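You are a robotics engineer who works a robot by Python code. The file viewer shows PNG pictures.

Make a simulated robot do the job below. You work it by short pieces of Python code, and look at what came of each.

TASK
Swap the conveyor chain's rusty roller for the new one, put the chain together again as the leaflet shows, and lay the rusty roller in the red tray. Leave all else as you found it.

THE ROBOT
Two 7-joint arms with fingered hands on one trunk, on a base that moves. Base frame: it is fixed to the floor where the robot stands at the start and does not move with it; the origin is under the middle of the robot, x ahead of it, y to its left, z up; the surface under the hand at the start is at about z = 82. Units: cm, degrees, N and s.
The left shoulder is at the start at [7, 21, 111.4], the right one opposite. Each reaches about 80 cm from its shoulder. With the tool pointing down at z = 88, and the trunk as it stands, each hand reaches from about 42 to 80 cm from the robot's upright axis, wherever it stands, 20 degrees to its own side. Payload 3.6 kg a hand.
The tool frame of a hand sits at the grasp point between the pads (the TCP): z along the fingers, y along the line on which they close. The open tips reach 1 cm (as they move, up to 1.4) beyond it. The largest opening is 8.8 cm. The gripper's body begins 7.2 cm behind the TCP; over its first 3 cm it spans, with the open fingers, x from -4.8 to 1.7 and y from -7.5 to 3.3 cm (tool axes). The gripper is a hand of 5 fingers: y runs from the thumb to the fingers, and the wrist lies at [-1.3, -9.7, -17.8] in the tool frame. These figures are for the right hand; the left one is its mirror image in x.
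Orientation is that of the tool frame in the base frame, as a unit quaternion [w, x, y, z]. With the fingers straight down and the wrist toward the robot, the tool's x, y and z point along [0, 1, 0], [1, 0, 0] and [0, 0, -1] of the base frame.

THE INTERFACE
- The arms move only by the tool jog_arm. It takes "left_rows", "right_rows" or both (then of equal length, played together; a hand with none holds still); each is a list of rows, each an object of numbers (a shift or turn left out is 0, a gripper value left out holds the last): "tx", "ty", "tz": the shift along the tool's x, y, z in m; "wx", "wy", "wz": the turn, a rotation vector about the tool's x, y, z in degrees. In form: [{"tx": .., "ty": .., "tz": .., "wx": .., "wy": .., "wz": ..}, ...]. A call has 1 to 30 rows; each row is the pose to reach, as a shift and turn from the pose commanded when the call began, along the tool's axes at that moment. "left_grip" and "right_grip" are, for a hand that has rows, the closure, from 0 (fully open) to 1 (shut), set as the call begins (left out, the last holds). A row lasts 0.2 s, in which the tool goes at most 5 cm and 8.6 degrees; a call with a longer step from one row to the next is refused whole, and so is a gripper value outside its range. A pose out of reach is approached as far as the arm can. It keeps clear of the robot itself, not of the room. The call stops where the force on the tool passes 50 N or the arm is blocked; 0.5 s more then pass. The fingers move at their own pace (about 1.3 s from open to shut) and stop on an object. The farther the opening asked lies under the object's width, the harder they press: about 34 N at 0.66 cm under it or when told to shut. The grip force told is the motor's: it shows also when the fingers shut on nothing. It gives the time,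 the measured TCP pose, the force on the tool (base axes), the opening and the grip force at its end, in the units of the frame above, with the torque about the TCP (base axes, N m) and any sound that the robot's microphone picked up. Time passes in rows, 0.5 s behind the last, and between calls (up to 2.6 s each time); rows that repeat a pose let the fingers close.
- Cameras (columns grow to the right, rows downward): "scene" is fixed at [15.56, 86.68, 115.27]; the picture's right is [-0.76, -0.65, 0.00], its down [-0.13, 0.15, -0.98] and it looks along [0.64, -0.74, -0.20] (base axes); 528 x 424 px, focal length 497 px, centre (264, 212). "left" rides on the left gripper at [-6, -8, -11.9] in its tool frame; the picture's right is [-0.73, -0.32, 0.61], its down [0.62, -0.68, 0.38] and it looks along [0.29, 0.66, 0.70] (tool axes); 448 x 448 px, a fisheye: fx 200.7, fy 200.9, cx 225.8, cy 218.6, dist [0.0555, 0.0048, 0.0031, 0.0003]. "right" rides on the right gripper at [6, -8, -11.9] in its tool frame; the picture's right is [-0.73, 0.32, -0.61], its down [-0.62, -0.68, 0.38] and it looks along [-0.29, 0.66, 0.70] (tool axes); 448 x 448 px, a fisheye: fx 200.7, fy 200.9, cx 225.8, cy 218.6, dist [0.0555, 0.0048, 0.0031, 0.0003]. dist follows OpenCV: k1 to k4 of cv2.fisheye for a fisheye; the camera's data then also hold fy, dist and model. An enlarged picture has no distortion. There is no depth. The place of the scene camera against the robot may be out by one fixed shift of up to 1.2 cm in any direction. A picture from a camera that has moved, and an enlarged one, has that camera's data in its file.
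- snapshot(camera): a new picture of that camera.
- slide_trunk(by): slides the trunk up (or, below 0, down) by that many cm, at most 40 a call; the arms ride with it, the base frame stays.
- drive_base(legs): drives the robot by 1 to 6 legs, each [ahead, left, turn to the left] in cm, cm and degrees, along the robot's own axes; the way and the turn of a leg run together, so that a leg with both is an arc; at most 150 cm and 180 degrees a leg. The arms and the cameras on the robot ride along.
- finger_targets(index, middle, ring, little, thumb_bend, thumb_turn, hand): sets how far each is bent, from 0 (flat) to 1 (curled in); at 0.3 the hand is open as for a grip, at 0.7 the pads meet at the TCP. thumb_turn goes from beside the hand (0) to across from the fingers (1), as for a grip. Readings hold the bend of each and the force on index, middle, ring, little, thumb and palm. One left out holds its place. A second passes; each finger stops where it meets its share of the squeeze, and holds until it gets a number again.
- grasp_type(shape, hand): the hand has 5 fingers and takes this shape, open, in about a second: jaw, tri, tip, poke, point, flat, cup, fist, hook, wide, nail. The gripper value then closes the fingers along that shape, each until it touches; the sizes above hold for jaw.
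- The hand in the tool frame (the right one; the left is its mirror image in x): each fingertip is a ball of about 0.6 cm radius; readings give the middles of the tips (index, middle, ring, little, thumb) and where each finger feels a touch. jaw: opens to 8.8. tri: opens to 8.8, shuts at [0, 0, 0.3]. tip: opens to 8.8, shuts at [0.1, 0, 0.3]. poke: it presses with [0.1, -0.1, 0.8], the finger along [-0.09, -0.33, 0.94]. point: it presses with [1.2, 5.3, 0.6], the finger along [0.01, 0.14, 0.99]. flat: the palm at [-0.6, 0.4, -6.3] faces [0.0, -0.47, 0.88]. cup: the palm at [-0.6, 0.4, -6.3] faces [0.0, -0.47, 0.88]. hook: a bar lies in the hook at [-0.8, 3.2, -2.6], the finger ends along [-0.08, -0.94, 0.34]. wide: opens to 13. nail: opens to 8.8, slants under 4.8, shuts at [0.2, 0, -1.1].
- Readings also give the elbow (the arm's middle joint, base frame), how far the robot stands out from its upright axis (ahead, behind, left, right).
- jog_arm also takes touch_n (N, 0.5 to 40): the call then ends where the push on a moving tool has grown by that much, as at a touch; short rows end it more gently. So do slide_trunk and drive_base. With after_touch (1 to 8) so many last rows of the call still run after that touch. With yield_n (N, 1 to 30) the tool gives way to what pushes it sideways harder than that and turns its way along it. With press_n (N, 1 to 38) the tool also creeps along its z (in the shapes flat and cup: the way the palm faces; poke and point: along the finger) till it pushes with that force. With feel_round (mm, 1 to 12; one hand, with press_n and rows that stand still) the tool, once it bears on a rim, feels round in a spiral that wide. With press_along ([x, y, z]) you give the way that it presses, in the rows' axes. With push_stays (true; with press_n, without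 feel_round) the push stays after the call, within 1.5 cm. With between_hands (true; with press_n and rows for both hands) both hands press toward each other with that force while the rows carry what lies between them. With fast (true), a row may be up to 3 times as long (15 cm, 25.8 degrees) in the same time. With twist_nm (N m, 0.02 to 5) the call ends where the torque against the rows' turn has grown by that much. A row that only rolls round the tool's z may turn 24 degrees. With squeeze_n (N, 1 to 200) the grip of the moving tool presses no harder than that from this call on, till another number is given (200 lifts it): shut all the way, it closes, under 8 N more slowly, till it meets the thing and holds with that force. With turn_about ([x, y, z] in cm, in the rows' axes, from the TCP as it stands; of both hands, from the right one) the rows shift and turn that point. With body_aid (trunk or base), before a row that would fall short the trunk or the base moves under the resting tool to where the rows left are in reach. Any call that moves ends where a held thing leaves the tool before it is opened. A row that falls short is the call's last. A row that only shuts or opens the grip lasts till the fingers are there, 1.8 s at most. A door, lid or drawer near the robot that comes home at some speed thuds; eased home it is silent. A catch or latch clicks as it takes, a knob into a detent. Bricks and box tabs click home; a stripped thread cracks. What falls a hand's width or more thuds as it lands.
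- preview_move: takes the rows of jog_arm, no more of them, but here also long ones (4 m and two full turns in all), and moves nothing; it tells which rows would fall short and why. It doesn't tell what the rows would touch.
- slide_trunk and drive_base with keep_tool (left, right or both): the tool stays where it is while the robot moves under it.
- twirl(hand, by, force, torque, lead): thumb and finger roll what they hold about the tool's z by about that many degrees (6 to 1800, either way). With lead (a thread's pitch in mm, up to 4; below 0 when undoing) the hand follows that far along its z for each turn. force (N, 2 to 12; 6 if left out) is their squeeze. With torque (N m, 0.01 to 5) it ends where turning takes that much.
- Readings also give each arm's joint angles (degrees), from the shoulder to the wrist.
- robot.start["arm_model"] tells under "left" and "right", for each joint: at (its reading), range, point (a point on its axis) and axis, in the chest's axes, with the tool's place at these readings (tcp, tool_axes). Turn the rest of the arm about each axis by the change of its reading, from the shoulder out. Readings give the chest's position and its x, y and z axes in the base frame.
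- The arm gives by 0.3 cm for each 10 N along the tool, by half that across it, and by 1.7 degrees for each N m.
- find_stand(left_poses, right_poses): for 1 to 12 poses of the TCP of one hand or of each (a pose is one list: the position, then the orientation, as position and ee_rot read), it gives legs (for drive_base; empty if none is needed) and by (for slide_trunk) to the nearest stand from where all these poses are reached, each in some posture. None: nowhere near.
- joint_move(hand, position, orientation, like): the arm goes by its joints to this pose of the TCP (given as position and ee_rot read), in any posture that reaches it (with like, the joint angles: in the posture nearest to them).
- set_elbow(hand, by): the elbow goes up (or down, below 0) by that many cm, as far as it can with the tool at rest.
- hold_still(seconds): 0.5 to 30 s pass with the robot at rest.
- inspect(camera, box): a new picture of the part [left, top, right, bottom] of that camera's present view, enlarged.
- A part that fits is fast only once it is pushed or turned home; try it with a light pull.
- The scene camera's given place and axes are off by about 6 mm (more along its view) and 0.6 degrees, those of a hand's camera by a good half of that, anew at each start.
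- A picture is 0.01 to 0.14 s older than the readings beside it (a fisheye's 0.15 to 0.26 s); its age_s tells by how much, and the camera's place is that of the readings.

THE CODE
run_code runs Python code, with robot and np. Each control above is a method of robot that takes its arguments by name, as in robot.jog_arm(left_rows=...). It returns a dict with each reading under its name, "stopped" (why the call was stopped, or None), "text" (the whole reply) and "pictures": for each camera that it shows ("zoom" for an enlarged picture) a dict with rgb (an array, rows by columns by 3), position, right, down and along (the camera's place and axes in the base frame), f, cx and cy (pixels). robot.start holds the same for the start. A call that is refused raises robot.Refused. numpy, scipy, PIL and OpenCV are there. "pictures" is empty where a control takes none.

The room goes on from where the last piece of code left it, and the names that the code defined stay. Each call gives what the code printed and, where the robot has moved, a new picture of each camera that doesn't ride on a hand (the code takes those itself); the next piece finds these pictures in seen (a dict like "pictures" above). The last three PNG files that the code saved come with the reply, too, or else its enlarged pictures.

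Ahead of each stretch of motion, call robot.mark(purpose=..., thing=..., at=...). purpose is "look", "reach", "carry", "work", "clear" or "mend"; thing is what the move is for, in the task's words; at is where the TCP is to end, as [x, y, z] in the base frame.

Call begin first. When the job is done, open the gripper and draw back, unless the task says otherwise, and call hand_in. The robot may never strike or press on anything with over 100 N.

Request:
begin()

```text
The code runs in /workdir/runs/start0.
time: 0.0
left_position: [44.91, 29.84, 100.55]
left_ee_rot: [-0.001, 0.707, 0.707, -0.001]
left_contact_force: [-1.3, 0.6, 0.1]
left_moment: [0.04, 0.0, 0.03]
left_gripper_width: 8.76
left_grasp_force: 0.1
left_shape: jaw
left_bend: [0.3, 0.3, 0.3, 0.3, 0.3, 0.97]
left_finger forces: [0.1, 0.0, 0.0, 0.1, 0.0, 0.1]
left_fingertips: [[-0.57, 4.88, 0.2], [0.91, 4.99, 0.33], [2.32, 4.97, -0.02], [3.6, 4.75, -1.59], [0.08, -4.95, 0.11]]
left_joint angles: [-14.5, 109.7, 20.7, 130.2, 77.7, -57.6, 56.0]
left_elbow: [12.33, 49.51, 121.75]
right_position: [49.1, -14.73, 102.61]
right_ee_rot: [-0.001, 0.708, 0.707, -0.001]
right_contact_force: [0.3, -1.1, -0.1]
right_moment: [-0.03, 0.03, -0.02]
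right_gripper_width: 8.77
right_grasp_force: 0.0
right_shape: jaw
right_bend: [0.3, 0.3, 0.3, 0.3, 0.3, 0.97]
right_finger forces: [0.0, 0.1, 0.0, 0.0, 0.1, 0.0]
right_fingertips: [[0.47, 4.87, 0.15], [-0.93, 4.98, 0.28], [-2.34, 5.02, 0.04], [-3.61, 4.81, -1.59], [-0.01, -5.03, 0.12]]
right_joint angles: [110.2, 50.4, -95.1, 122.8, 71.0, -80.9, 74.5]
right_elbow: [27.37, -42.99, 118.62]
trunk travel left (down, up): [-65.0, 29.0]
robot x, y, heading: [-0.17, -0.16, 0.0]
stands out: [55.5, 26.7, 57.2, 49.2]
chest position: [0.35, -0.01, 111.46]
chest axes: [[1.0, 0.0, -0.0022], [0.0, 1.0, -0.0005], [0.0022, 0.0005, 1.0]]
at 0 s; pictures: scene
```

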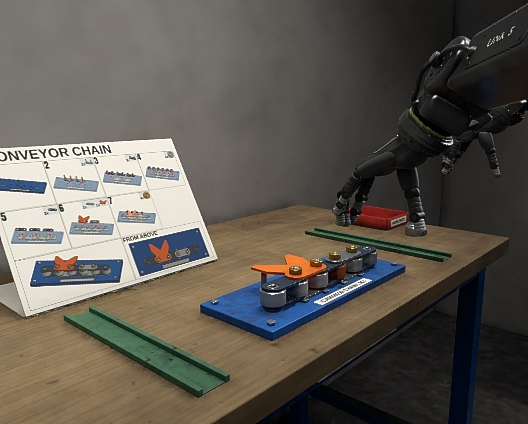

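```python
from PIL import Image
import cv2
print(robot.start.keys())
print(robot.start['arm_model'])
def save(p,name,scale=1):
    im=Image.fromarray(p['rgb'])
    if scale!=1: im=im.resize((int(im.width*scale),int(im.height*scale)),Image.LANCZOS)
    im.save(name)
r=robot.inspect(camera='scene',box=[0,130,230,320]); print(r['text']); 
print({k:v for k,v in r['pictures']['zoom'].items() if k!='rgb'}, r['pictures']['zoom']['rgb'].shape)
save(r['pictures']['zoom'],'a.png')
L=robot.snapshot(camera='left'); R=robot.snapshot(camera='right')
print(L['text'])
print({k:v for k,v in L['pictures']['left'].items() if k!='rgb'})
print({k:v for k,v in R['pictures']['right'].items() if k!='rgb'})
save(L['pictures']['left'],'b.png',2);save(R['pictures']['right'],'c.png',2)
```

```text
dict_keys(['stopped', 'text', 'time', 'left_position', 'left_ee_rot', 'left_contact_force', 'left_moment', 'left_gripper_width', 'left_grasp_force', 'left_shape', 'left_bend', 'left_finger forces', 'left_fingertips', 'left_joint angles', 'left_elbow', 'right_position', 'right_ee_rot', 'right_contact_force', 'right_moment', 'right_gripper_width', 'right_grasp_force', 'right_shape', 'right_bend', 'right_finger forces', 'right_fingertips', 'right_joint angles', 'right_elbow', 'trunk travel left (down, up)', 'robot x, y, heading', 'stands out', 'chest position', 'chest axes', 'pictures', 'arm_model'])
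{'left': {'at': [-14.5, 109.75, 20.74, 130.25, 77.72, -57.58, 56.03], 'range': [[-66.0, 170.0], [-23.0, 147.0], [-147.0, 147.0], [2.0, 144.0], [-164.0, 164.0], [-81.0, 81.0], [-172.0, 172.0]], 'point': [[6.75, 14.18, 0.04], [6.75, 20.97, 0.04], [7.52, 29.63, 3.06], [12.2, 49.49, 10.36], [20.77, 44.84, 9.93], [34.65, 30.99, 7.11], [37.97, 31.0, 2.73]], 'axis': [[0.0, -1.0, -0.0005], [0.9687, 0.0001, -0.2482], [-0.0839, -0.941, -0.3278], [0.1247, 0.3165, -0.9404], [-0.7004, 0.6994, 0.1425], [-0.6602, -0.5589, -0.5018], [-0.6045, -0.0011, 0.7966]], 'slides': [False, False, False, False, False, False, False], 'tcp': [44.39, 29.75, -10.64], 'tool_axes': [[-0.0008, 1.0, 0.0008], [1.0, 0.0008, 0.0034], [0.0034, 0.0008, -1.0]]}, 'right': {'at': [110.24, 50.4, -95.13, 122.77, 70.97, -80.9, 74.47], 'range': [[-66.0, 170.0], [-23.0, 147.0], [-147.0, 147.0], [2.0, 144.0], [-164.0, 164.0], [-81.0, 81.0], [-172.0, 172.0]], 'point': [[6.75, -14.29, 0.02], [6.75, -21.08, 0.02], [12.25, -28.18, 2.06], [27.27, -42.88, 7.35], [32.78, -34.9, 8.5], [38.87, -16.07, 9.18], [42.2, -16.07, 4.8]], 'axis': [[0.0, -1.0, -0.0005], [0.348, 0.0005, -0.9375], [0.5976, -0.7706, 0.2214], [-0.2821, 0.0565, 0.9577], [0.3076, 0.9509, 0.0345], [0.7671, -0.2693, 0.5823], [0.6045, -0.0004, -0.7966]], 'slides': [False, False, False, False, False, False, False], 'tcp': [48.62, -14.81, -8.57], 'tool_axes': [[0.0014, 1.0, 0.0006], [1.0, -0.0014, 0.0034], [0.0034, 0.0006, -1.0]]}}
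2.23 times; it has an f, cx and cy of its own
{'position': array([ 15.56,  86.68, 115.27]), 'right': array([-0.7565, -0.654 ,  0.    ]), 'down': array([-0.1325,  0.1533, -0.9793]), 'along': array([ 0.6405, -0.7408, -0.2026]), 'f': 1109.0, 'cx': 589.1, 'cy': 183.0, 'age_s': 0.053} (424, 528, 3)
taken
{'position': array([ 36.92,  23.88, 112.48]), 'right': array([-0.3223, -0.727 , -0.6063]), 'down': array([-0.6824,  0.6223, -0.3835]), 'along': array([ 0.6561,  0.2902, -0.6967]), 'f': 200.7, 'cx': 225.8, 'cy': 218.6, 'fy': 200.9, 'dist': array([0.0555, 0.0048, 0.0031, 0.0003]), 'model': 'fisheye', 'age_s': 0.214}
{'position': array([ 41.08,  -8.82, 114.65]), 'right': array([ 0.3218, -0.7267,  0.6069]), 'down': array([-0.6834, -0.6219, -0.3824]), 'along': array([ 0.6553, -0.2917, -0.6967]), 'f': 200.7, 'cx': 225.8, 'cy': 218.6, 'fy': 200.9, 'dist': array([0.0555, 0.0048, 0.0031, 0.0003]), 'model': 'fisheye', 'age_s': 0.217}
at 0 s; pictures: a.png, b.png, c.png
```

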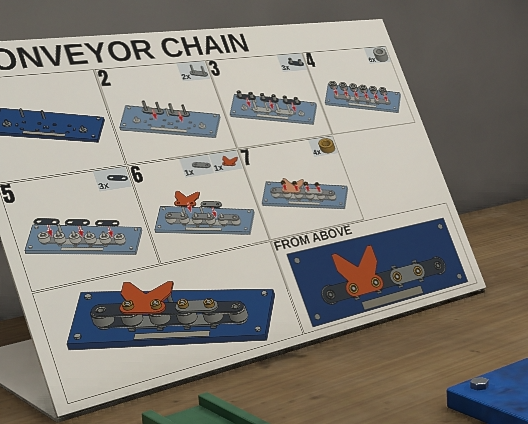

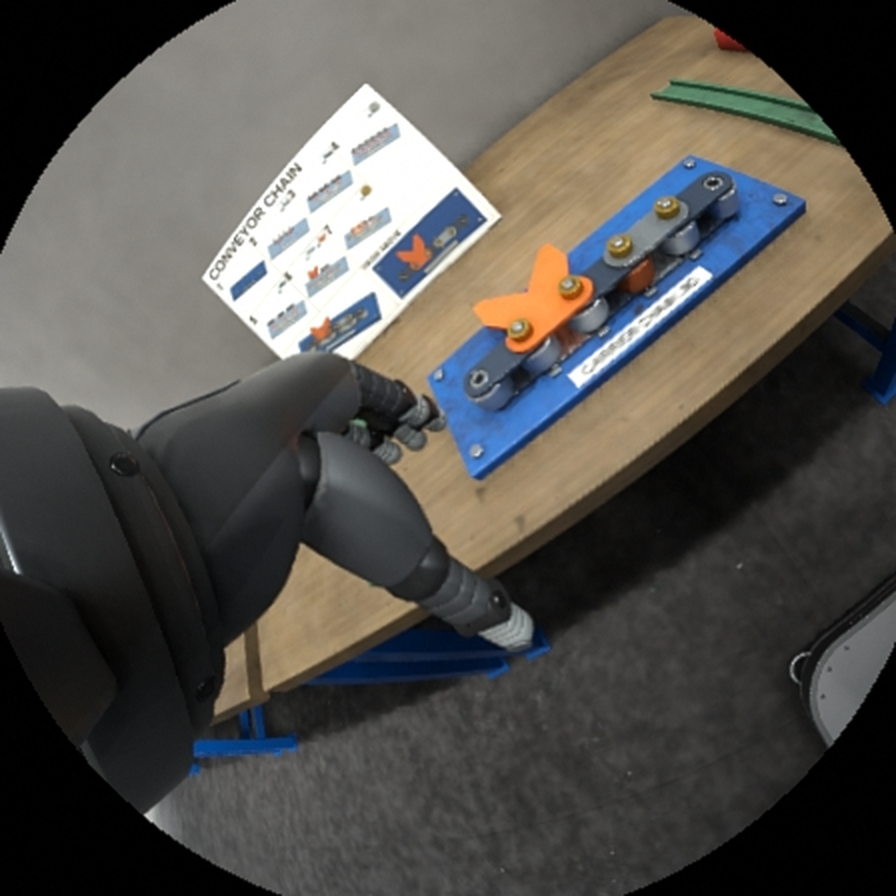

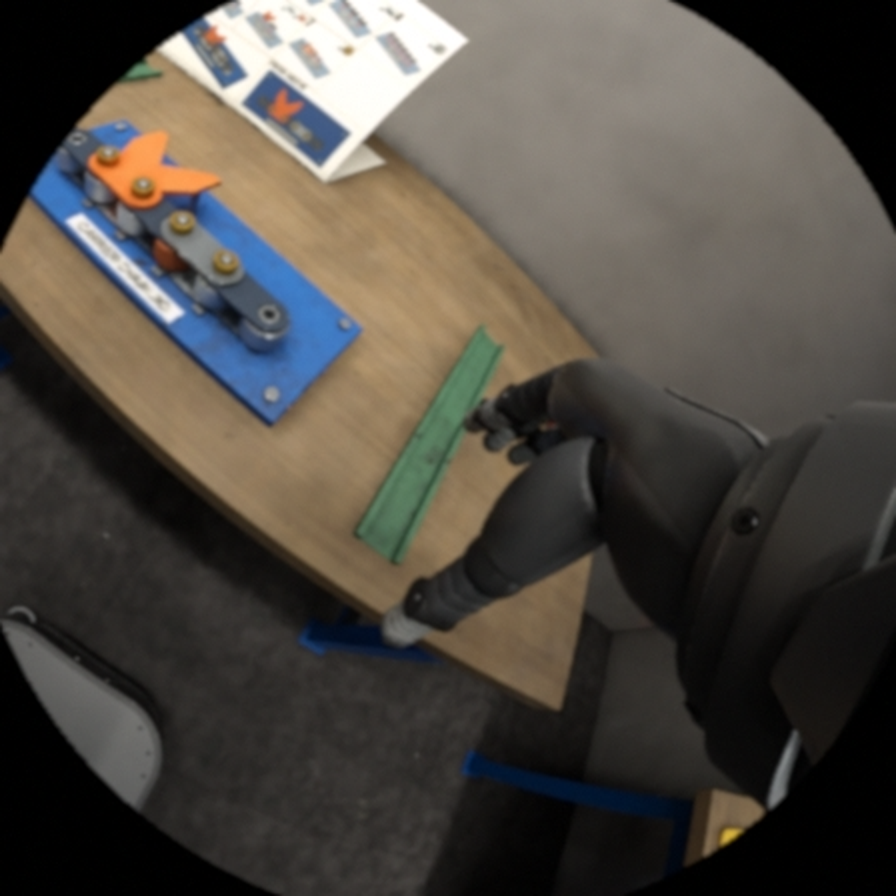

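```python
def zoom(cam,box,name=None,scale=2):
    r=robot.inspect(camera=cam,box=box); p=r['pictures']['zoom']
    if name: save(p,name,scale)
    return p
z1=zoom('scene',[0,140,100,220],'a.png')
z2=zoom('scene',[90,140,190,220],'b.png')
z3=zoom('scene',[0,195,105,275],'c.png')
```

```text
at 0 s; pictures: a.png, b.png, c.png
```

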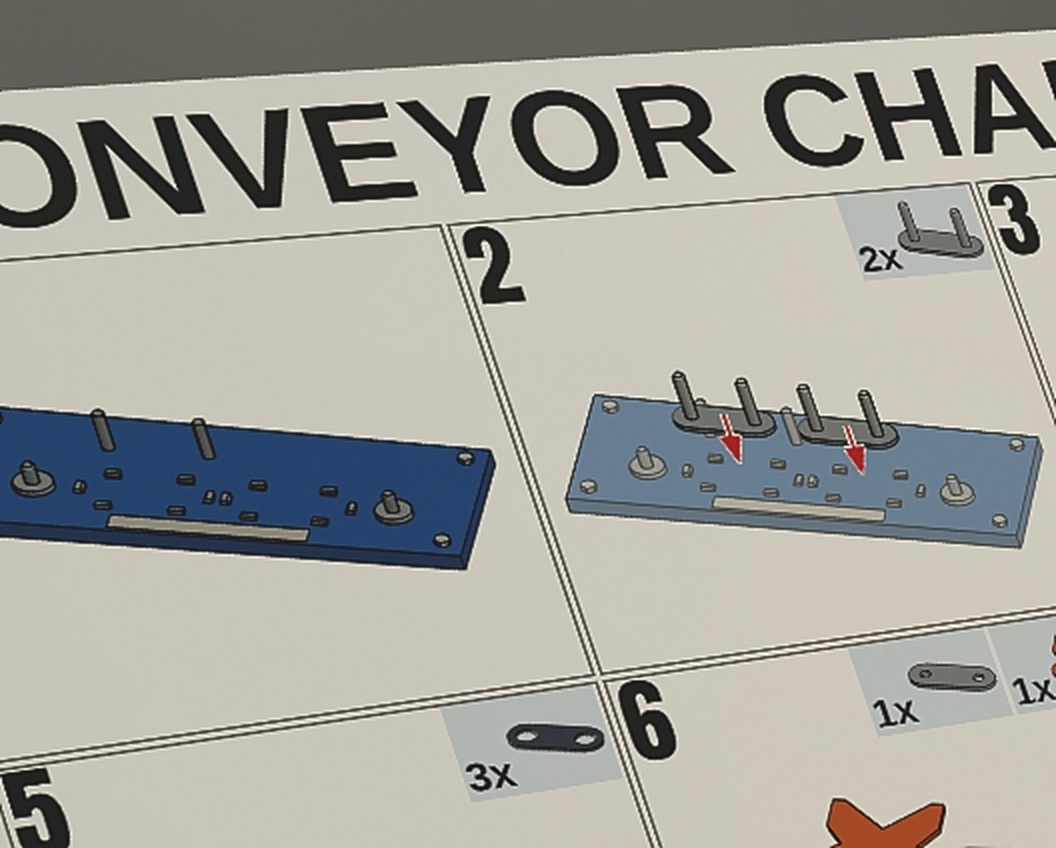

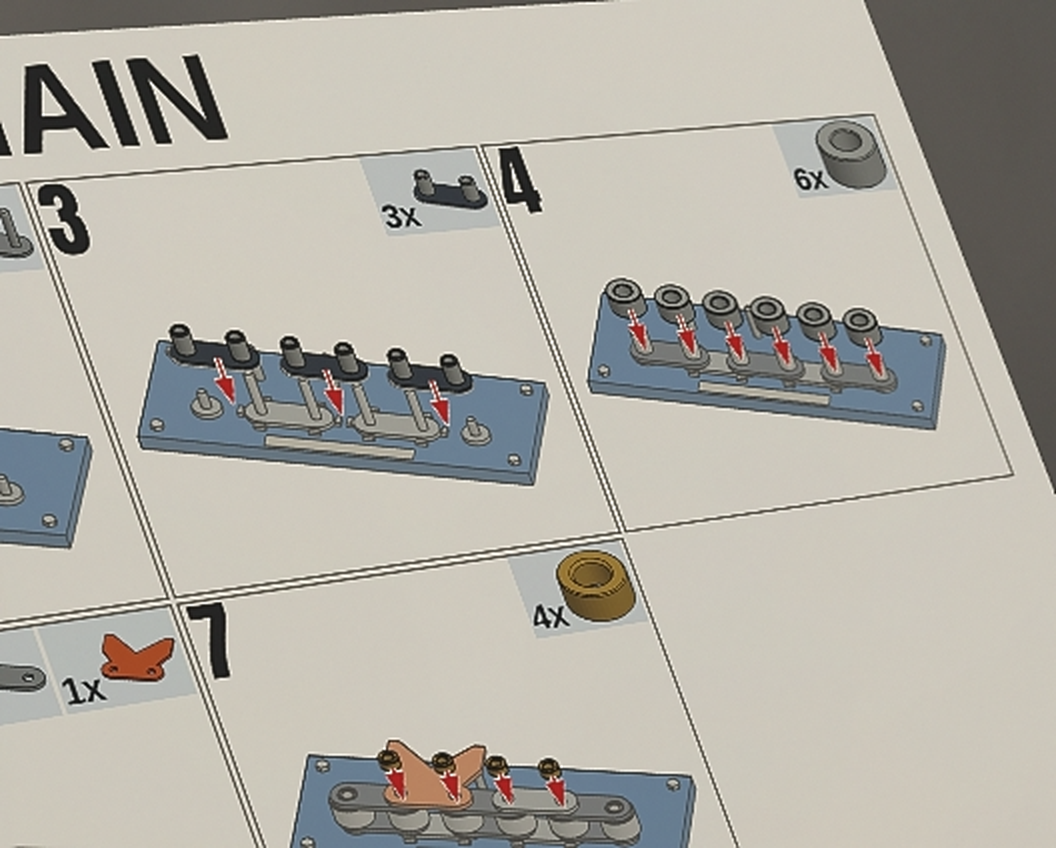

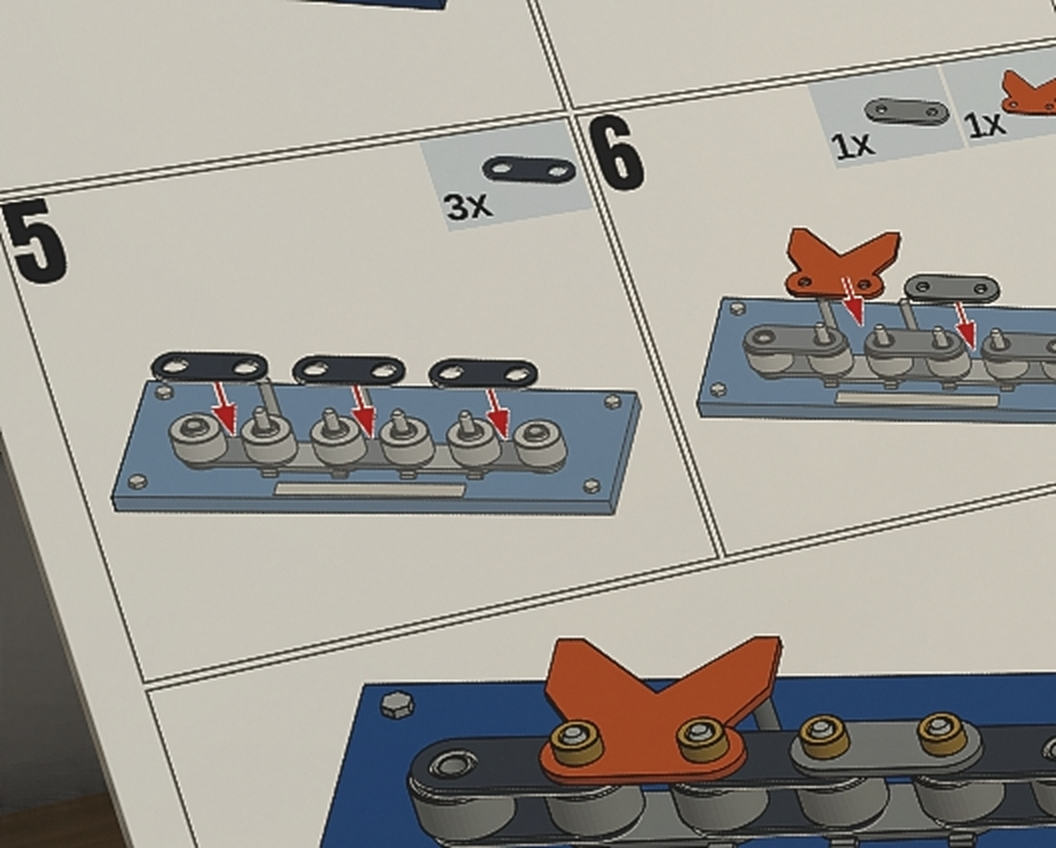

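```python
z1=zoom('scene',[110,215,220,285],'a.png')
z2=zoom('scene',[245,230,385,320],'b.png')
z3=zoom('scene',[300,180,440,270],'c.png')
```

```text
at 0 s; pictures: a.png, b.png, c.png
```

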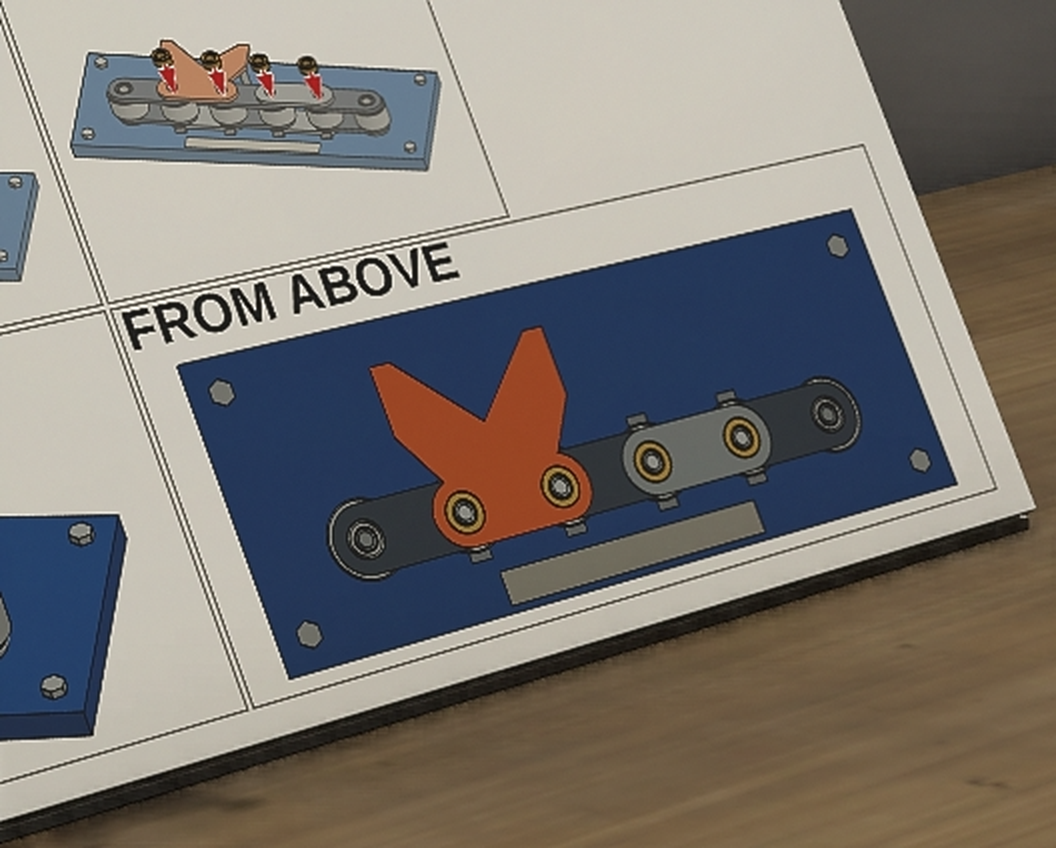

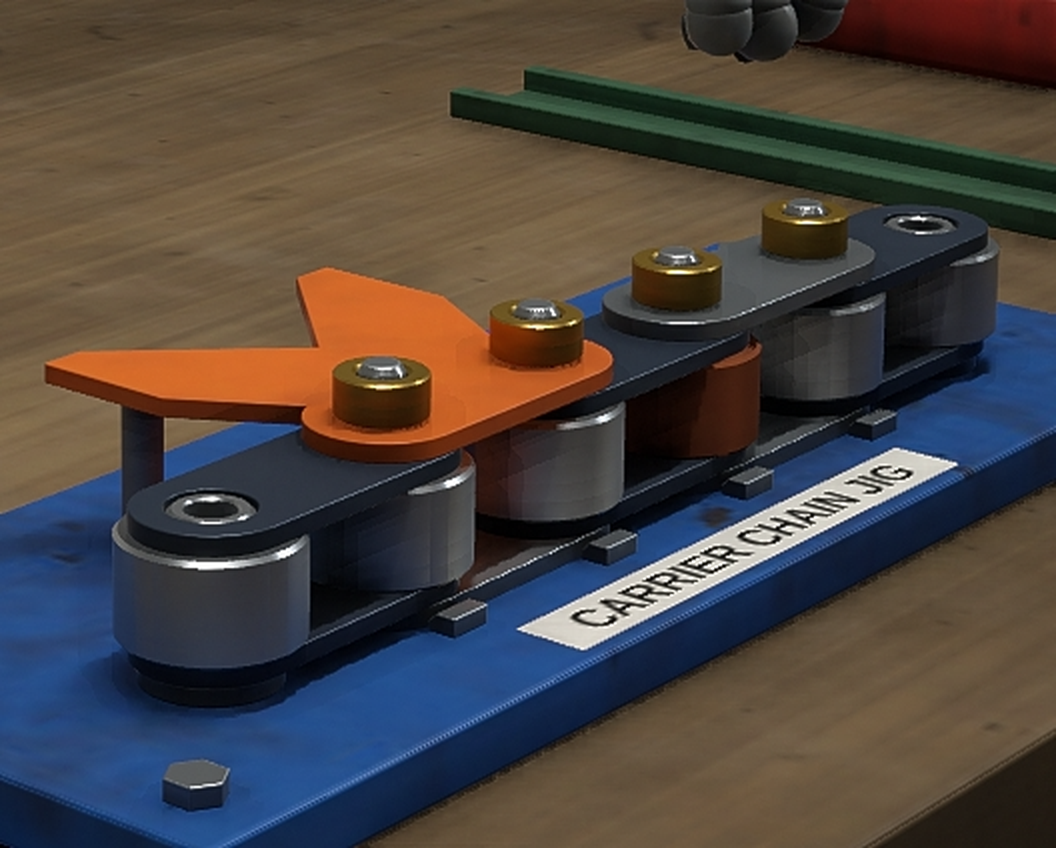

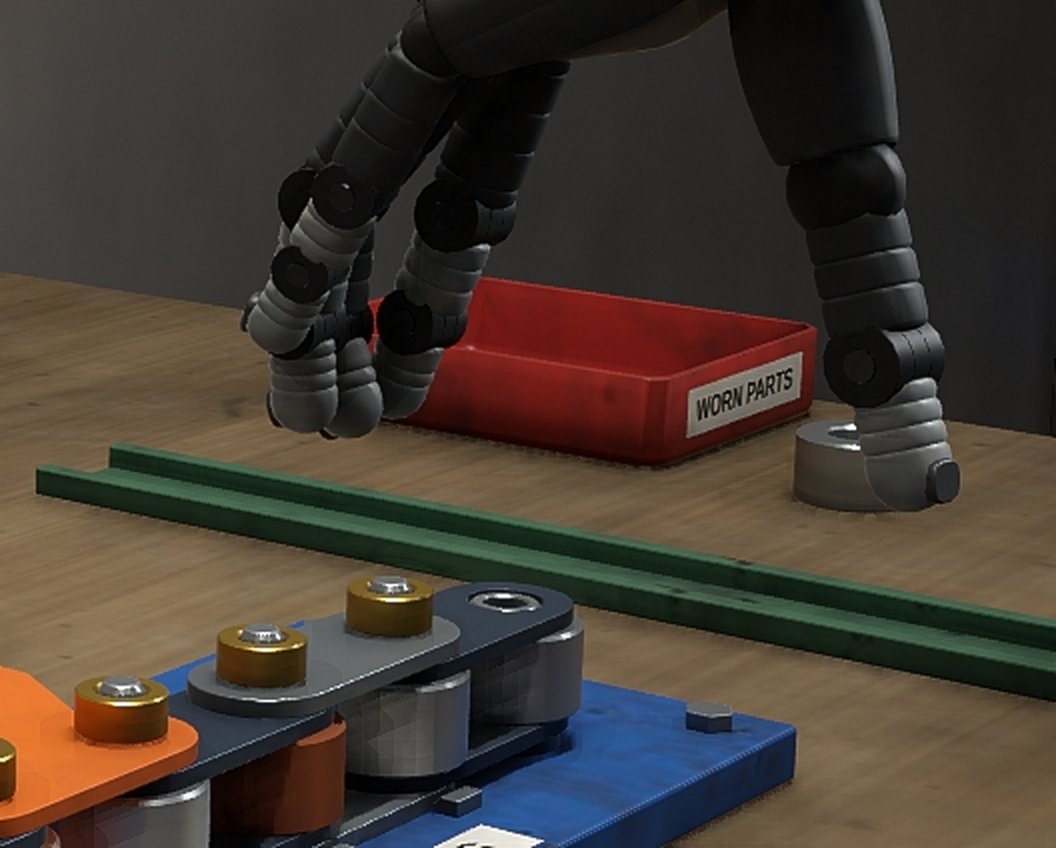

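```python
z1=zoom('scene',[105,185,165,233],'a.png')
z2=zoom('scene',[280,245,350,301],'b.png')
z3=zoom('scene',[25,245,130,300],'c.png')
```

```text
at 0 s; pictures: a.png, b.png, c.png
```

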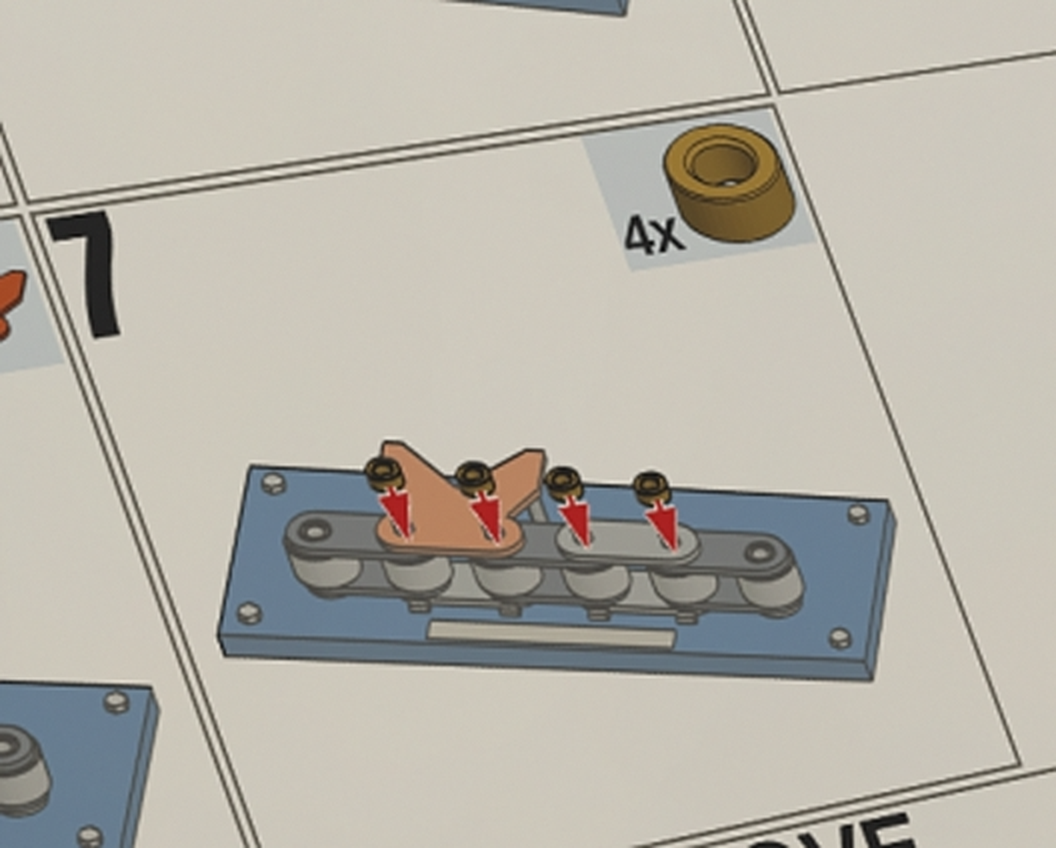

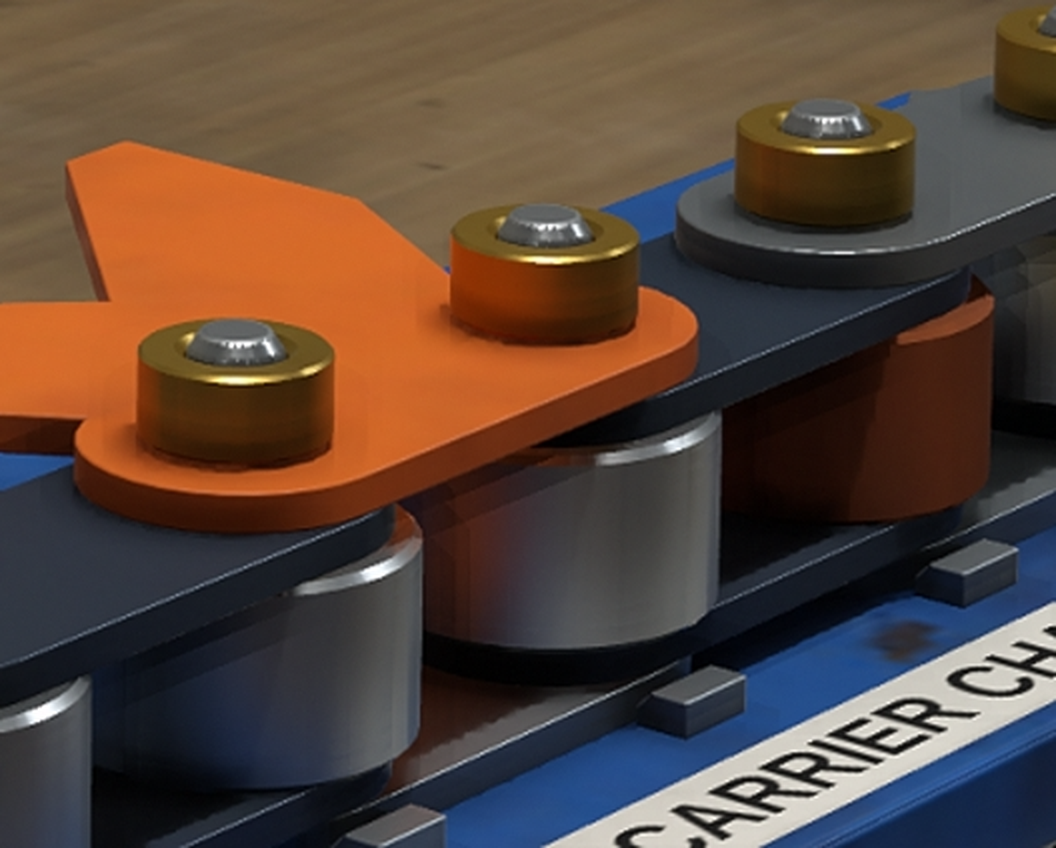

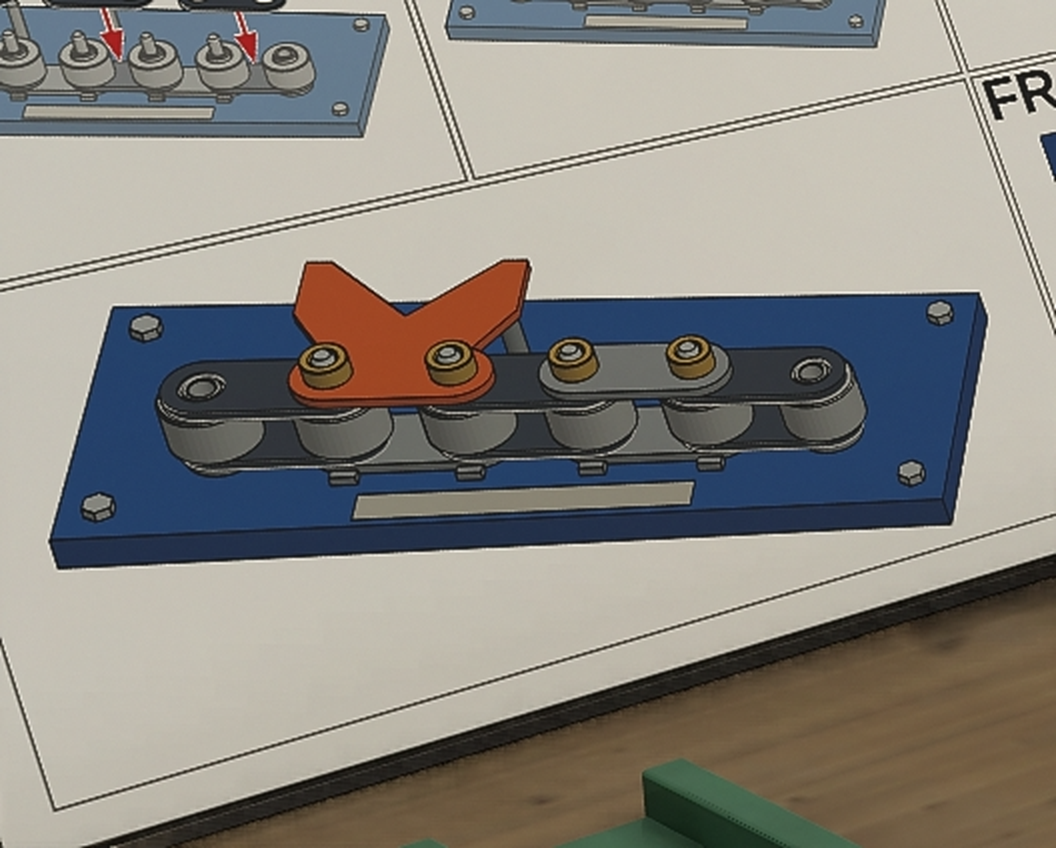

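```python
def info(p): return {k:(np.round(v,4).tolist() if isinstance(v,np.ndarray) else v) for k,v in p.items() if k!='rgb'}
zl=zoom('left',[225,75,385,235],'a.png'); print(info(zl),zl['rgb'].shape)
zr=zoom('right',[15,50,175,210],'b.png'); print(info(zr),zr['rgb'].shape)
zs=zoom('scene',[190,215,410,345],'c.png'); print(info(zs),zs['rgb'].shape)
```

```text
{'position': [36.92, 23.88, 112.48], 'right': [-0.3223, -0.727, -0.6063], 'down': [-0.6824, 0.6223, -0.3835], 'along': [0.6561, 0.2902, -0.6967], 'f': 382.8, 'cx': 1.6, 'cy': 405.7, 'age_s': 0.214} (448, 448, 3)
{'position': [41.08, -8.82, 114.65], 'right': [0.3218, -0.7267, 0.6069], 'down': [-0.6834, -0.6219, -0.3824], 'along': [0.6553, -0.2917, -0.6967], 'f': 213.2, 'cx': 457.1, 'cy': 457.1, 'age_s': 0.217} (448, 448, 3)
{'position': [15.56, 86.68, 115.27], 'right': [-0.7565, -0.654, 0.0], 'down': [-0.1325, 0.1533, -0.9793], 'along': [0.6405, -0.7408, -0.2026], 'f': 1192.7, 'cx': 177.6, 'cy': 48.8, 'age_s': 0.053} (424, 528, 3)
at 0 s; pictures: a.png, b.png, c.png
```

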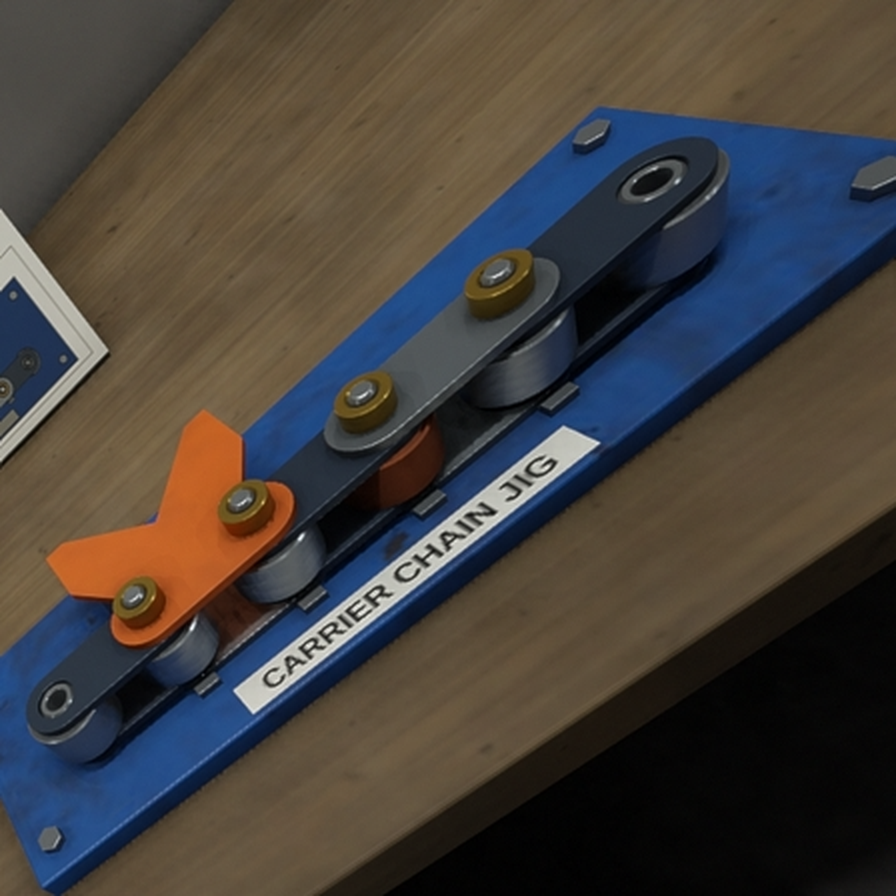

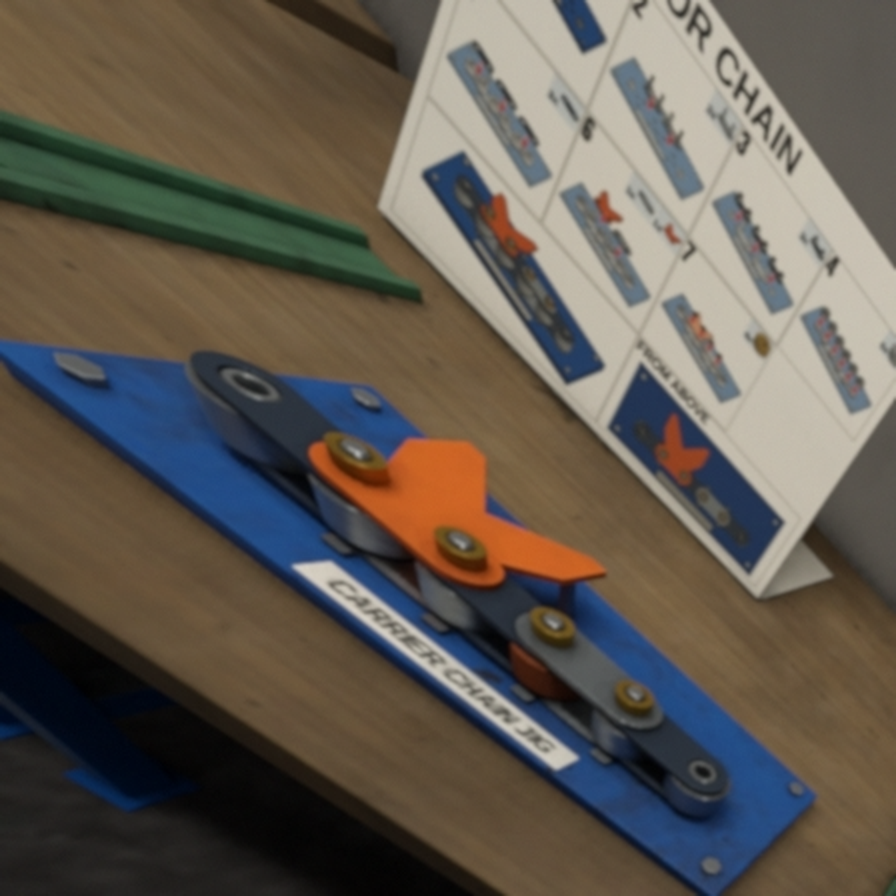

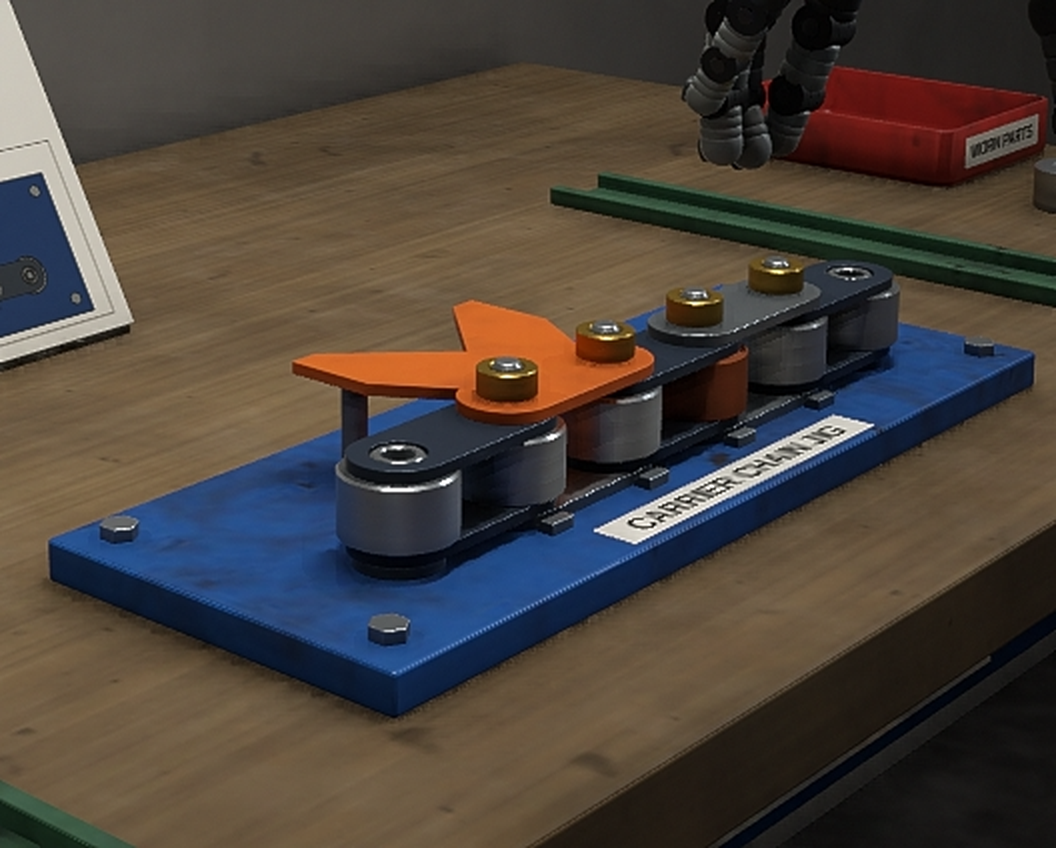

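```python
def ray(p,u,v):
    if p.get('model')=='fisheye':
        K=np.array([[p['f'],0,p['cx']],[0,p['fy'],p['cy']],[0,0,1]])
        x,y=cv2.fisheye.undistortPoints(np.array([[[u,v]]],float),K,np.array(p['dist'],float))[0,0]
    else:
        x=(u-p['cx'])/p['f']; y=(v-p['cy'])/p['f']
    d=np.array(p['along'])+x*np.array(p['right'])+y*np.array(p['down'])
    return np.array(p['position'],float),d/np.linalg.norm(d)
def proj(p,X):
    d=np.array(X,float)-np.array(p['position'])
    c=np.stack([d@np.array(p['right']),d@np.array(p['down']),d@np.array(p['along'])],-1)
    if p.get('model')=='fisheye':
        r=np.hypot(c[...,0],c[...,1]); th=np.arctan2(r,c[...,2]); k=p['dist']
        td=th*(1+k[0]*th**2+k[1]*th**4+k[2]*th**6+k[3]*th**8)
        return np.stack([p['cx']+p['f']*td*c[...,0]/r,p['cy']+p['fy']*td*c[...,1]/r],-1)
    return np.stack([p['cx']+p['f']*c[...,0]/c[...,2],p['cy']+p['f']*c[...,1]/c[...,2]],-1)
def tri(rays):
    A=np.zeros((3,3));b=np.zeros(3)
    for o,d in rays:
        M=np.eye(3)-np.outer(d,d);A+=M;b+=M@o
    X=np.linalg.solve(A,b)
    return X,[float(np.round(np.linalg.norm(np.cross(X-o,d)),2)) for o,d in rays]
def onz(p,u,v,z):
    o,d=ray(p,u,v); return o+d*(z-o[2])/d[2]
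pts={'b1':[(55,697),(249,383),(397,453)],
'p2':[(134,594),(354,450),(506,363)],
'p3':[(240,497),(460,541),(605,326)],
'p4':[(361,389),(553,622),(695,293)],
'p5':[(496,269),(635,693),(776,261)],
'b6':[(653,179),(703,772),(850,273)],
'boltNL':[(49,837),(79,366),(389,622)],
'boltNR':[(880,175),(711,864),(980,346)],
'boltFR':[(591,132),(796,788),None],
'boltFL':[None,(366,397),(119,522)],
'cFR':[(598,107),(815,796),None],
'wingR':[(205,409),(605,572),(470,300)],
}
P0={}
for k,v in pts.items():
    rs=[ray(p,q[0]/2,q[1]/2) for p,q in zip([zl,zr,zs],v) if q]
    X,e=tri(rs); P0[k]=X
    print(k,X.round(2),e, tri(rs[:2])[0].round(2), tri(rs[:2])[1])
```

```text
b1 [64.06 28.91 87.55] [0.42, 0.4, 0.3] [64.81 29.49 86.89] [0.13, 0.13]
p2 [63.92 23.11 89.17] [0.43, 0.35, 0.3] [64.59 23.52 88.55] [0.11, 0.11]
p3 [63.83 17.32 89.2 ] [0.45, 0.33, 0.34] [64.5  17.63 88.61] [0.07, 0.07]
p4 [63.72 11.5  89.2 ] [0.43, 0.28, 0.35] [64.33 11.69 88.66] [0.05, 0.05]
p5 [63.59  5.73 89.24] [0.43, 0.24, 0.35] [64.16  5.83 88.71] [0.04, 0.04]
b6 [63.43 -0.1  87.54] [0.4, 0.23, 0.33] [63.97 -0.09 87.02] [0.08, 0.08]
boltNL [60.43 33.63 84.18] [0.45, 0.46, 0.3] [61.18 34.41 83.31] [0.19, 0.19]
boltNR [59.62 -4.61 84.13] [0.34, 0.31, 0.37] [60.06 -4.65 83.68] [0.16, 0.16]
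boltFR [72.67 -4.97 83.62] [0.09, 0.09] [72.67 -4.97 83.62] [0.09, 0.09]
boltFL [73.   32.94 84.19] [0.19, 0.19] [73.   32.94 84.19] [0.19, 0.19]
cFR [74.23 -6.68 83.1 ] [0.03, 0.03] [74.23 -6.68 83.1 ] [0.03, 0.03]
wingR [71.92 14.89 88.05] [0.44, 0.3, 0.29] [72.67 15.13 87.46] [0.13, 0.13]
at 0 s; pictures: none, as the robot has not moved
```

```python
S0=robot.snapshot(camera='scene')['pictures']['scene']
zs2=zoom('scene',[0,280,260,424],'a.png')
zs3=zoom('scene',[290,170,528,300],'b.png')
zr2=zoom('right',[160,150,320,310],'c.png')
print(info(zs2),info(zs3),info(zr2))
```

```text
{'position': [15.56, 86.68, 115.27], 'right': [-0.7565, -0.654, 0.0], 'down': [-0.1325, 0.1533, -0.9793], 'along': [0.6405, -0.7408, -0.2026], 'f': 1009.2, 'cx': 536.1, 'cy': -6.5, 'age_s': 0.053} {'position': [15.56, 86.68, 115.27], 'right': [-0.7565, -0.654, 0.0], 'down': [-0.1325, 0.1533, -0.9793], 'along': [0.6405, -0.7408, -0.2026], 'f': 1102.5, 'cx': -57.7, 'cy': 161.0, 'age_s': 0.053} {'position': [41.08, -8.82, 114.65], 'right': [0.3218, -0.7267, 0.6069], 'down': [-0.6834, -0.6219, -0.3824], 'along': [0.6553, -0.2917, -0.6967], 'f': 501.2, 'cx': 180.3, 'cy': 188.8, 'age_s': 0.217}
at 0 s; pictures: a.png, b.png, c.png
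```

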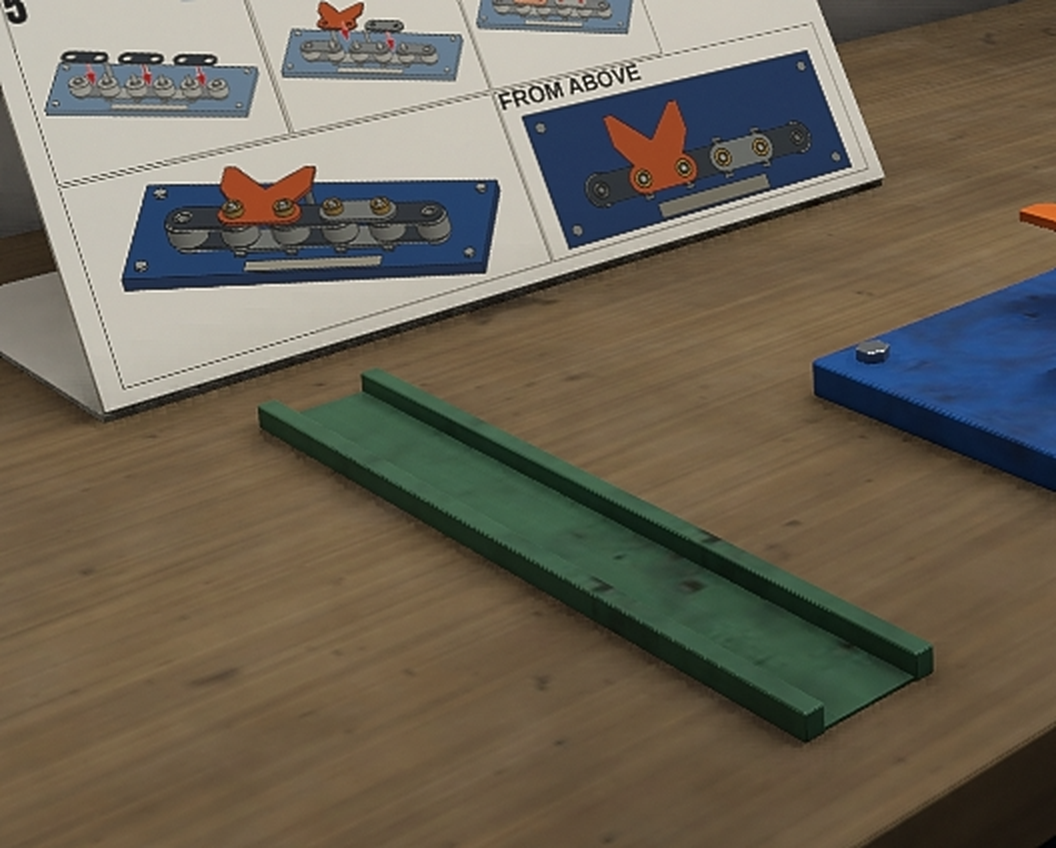

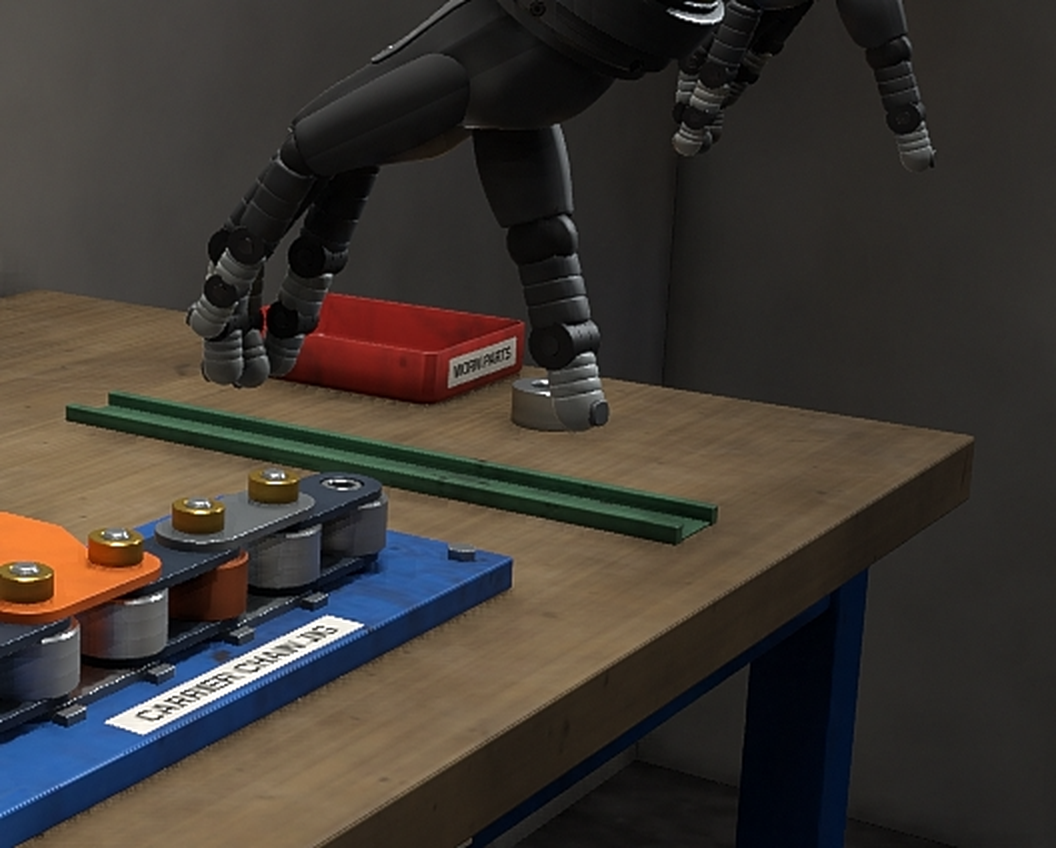

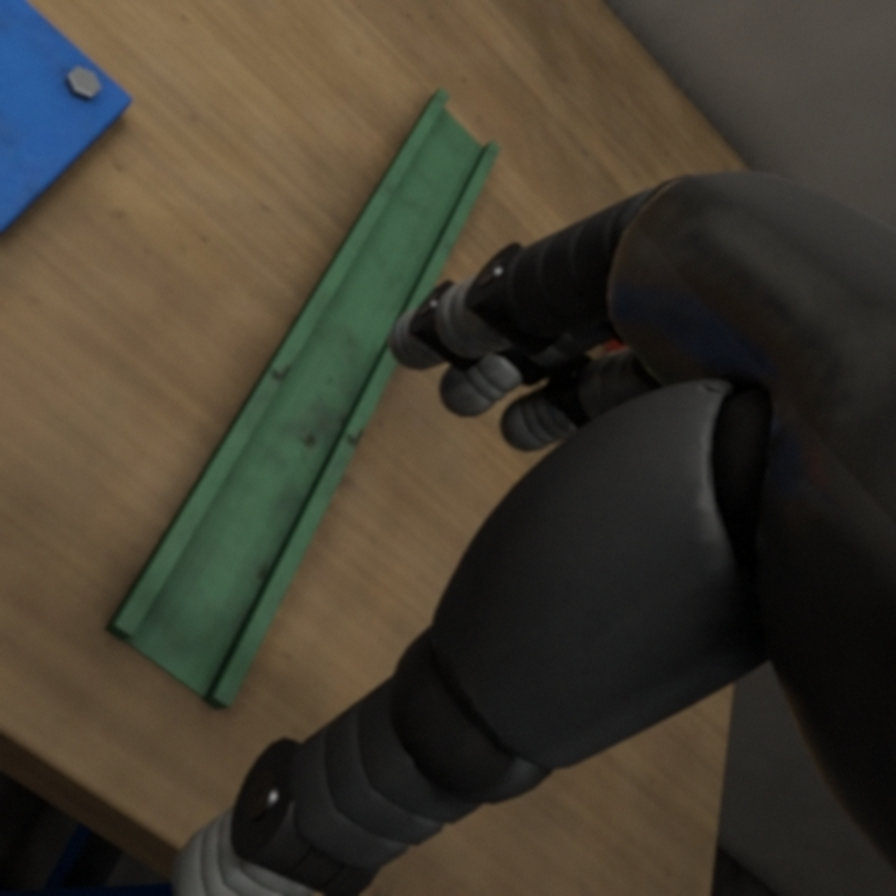

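```python
from scipy.spatial.transform import Rotation as Rot
def Rq(q): return Rot.from_quat([q[1],q[2],q[3],q[0]]).as_matrix()
def tips(r,h):
    return np.array(r[h+'_position'])+np.array(r[h+'_fingertips'])@Rq(r[h+'_ee_rot']).T
def draw(p,name,pts=(),balls=(),polys=(),scale=2,col=(0,255,0)):
    im=cv2.resize(p['rgb'],None,fx=scale,fy=scale,interpolation=cv2.INTER_CUBIC).copy()
    for X in pts:
        u,v=proj(p,X)*scale-0.5; 
        if abs(u)<5000 and abs(v)<5000: cv2.drawMarker(im,(int(round(u)),int(round(v))),col,cv2.MARKER_CROSS,10,1)
    for X,rad in balls:
        d=np.array(X)-p['position']; d/=np.linalg.norm(d)
        a=np.cross(d,[0.3,0.5,0.8]);a/=np.linalg.norm(a);b=np.cross(d,a)
        t=np.linspace(0,2*np.pi,40)[:,None]
        c=proj(p,X+rad*(np.cos(t)*a+np.sin(t)*b))*scale-0.5
        cv2.polylines(im,[np.int32(np.clip(c,-5000,5000)*16)],True,(255,255,0),1,cv2.LINE_AA,4)
    for pl in polys:
        c=proj(p,pl)*scale-0.5
        cv2.polylines(im,[np.int32(np.clip(c,-5000,5000)*16)],True,col,1,cv2.LINE_AA,4)
    Image.fromarray(im).save(name)
st=robot.start
print(L.keys())
tl=tips(st,'left');tr=tips(st,'right')
zfl=zoom('left',[165,170,285,340]); draw(zfl,'a.png',balls=[(t,0.6) for t in tl])
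zfr=zoom('right',[170,170,300,340]); draw(zfr,'b.png',balls=[(t,0.6) for t in tr])
zfs=zoom('scene',[320,150,510,250]); draw(zfs,'c.png',balls=[(t,0.6) for t in list(tr)+list(tl)])
```

```text
dict_keys(['stopped', 'text', 'taken', 'pictures'])
at 0 s; pictures: a.png, b.png, c.png
```

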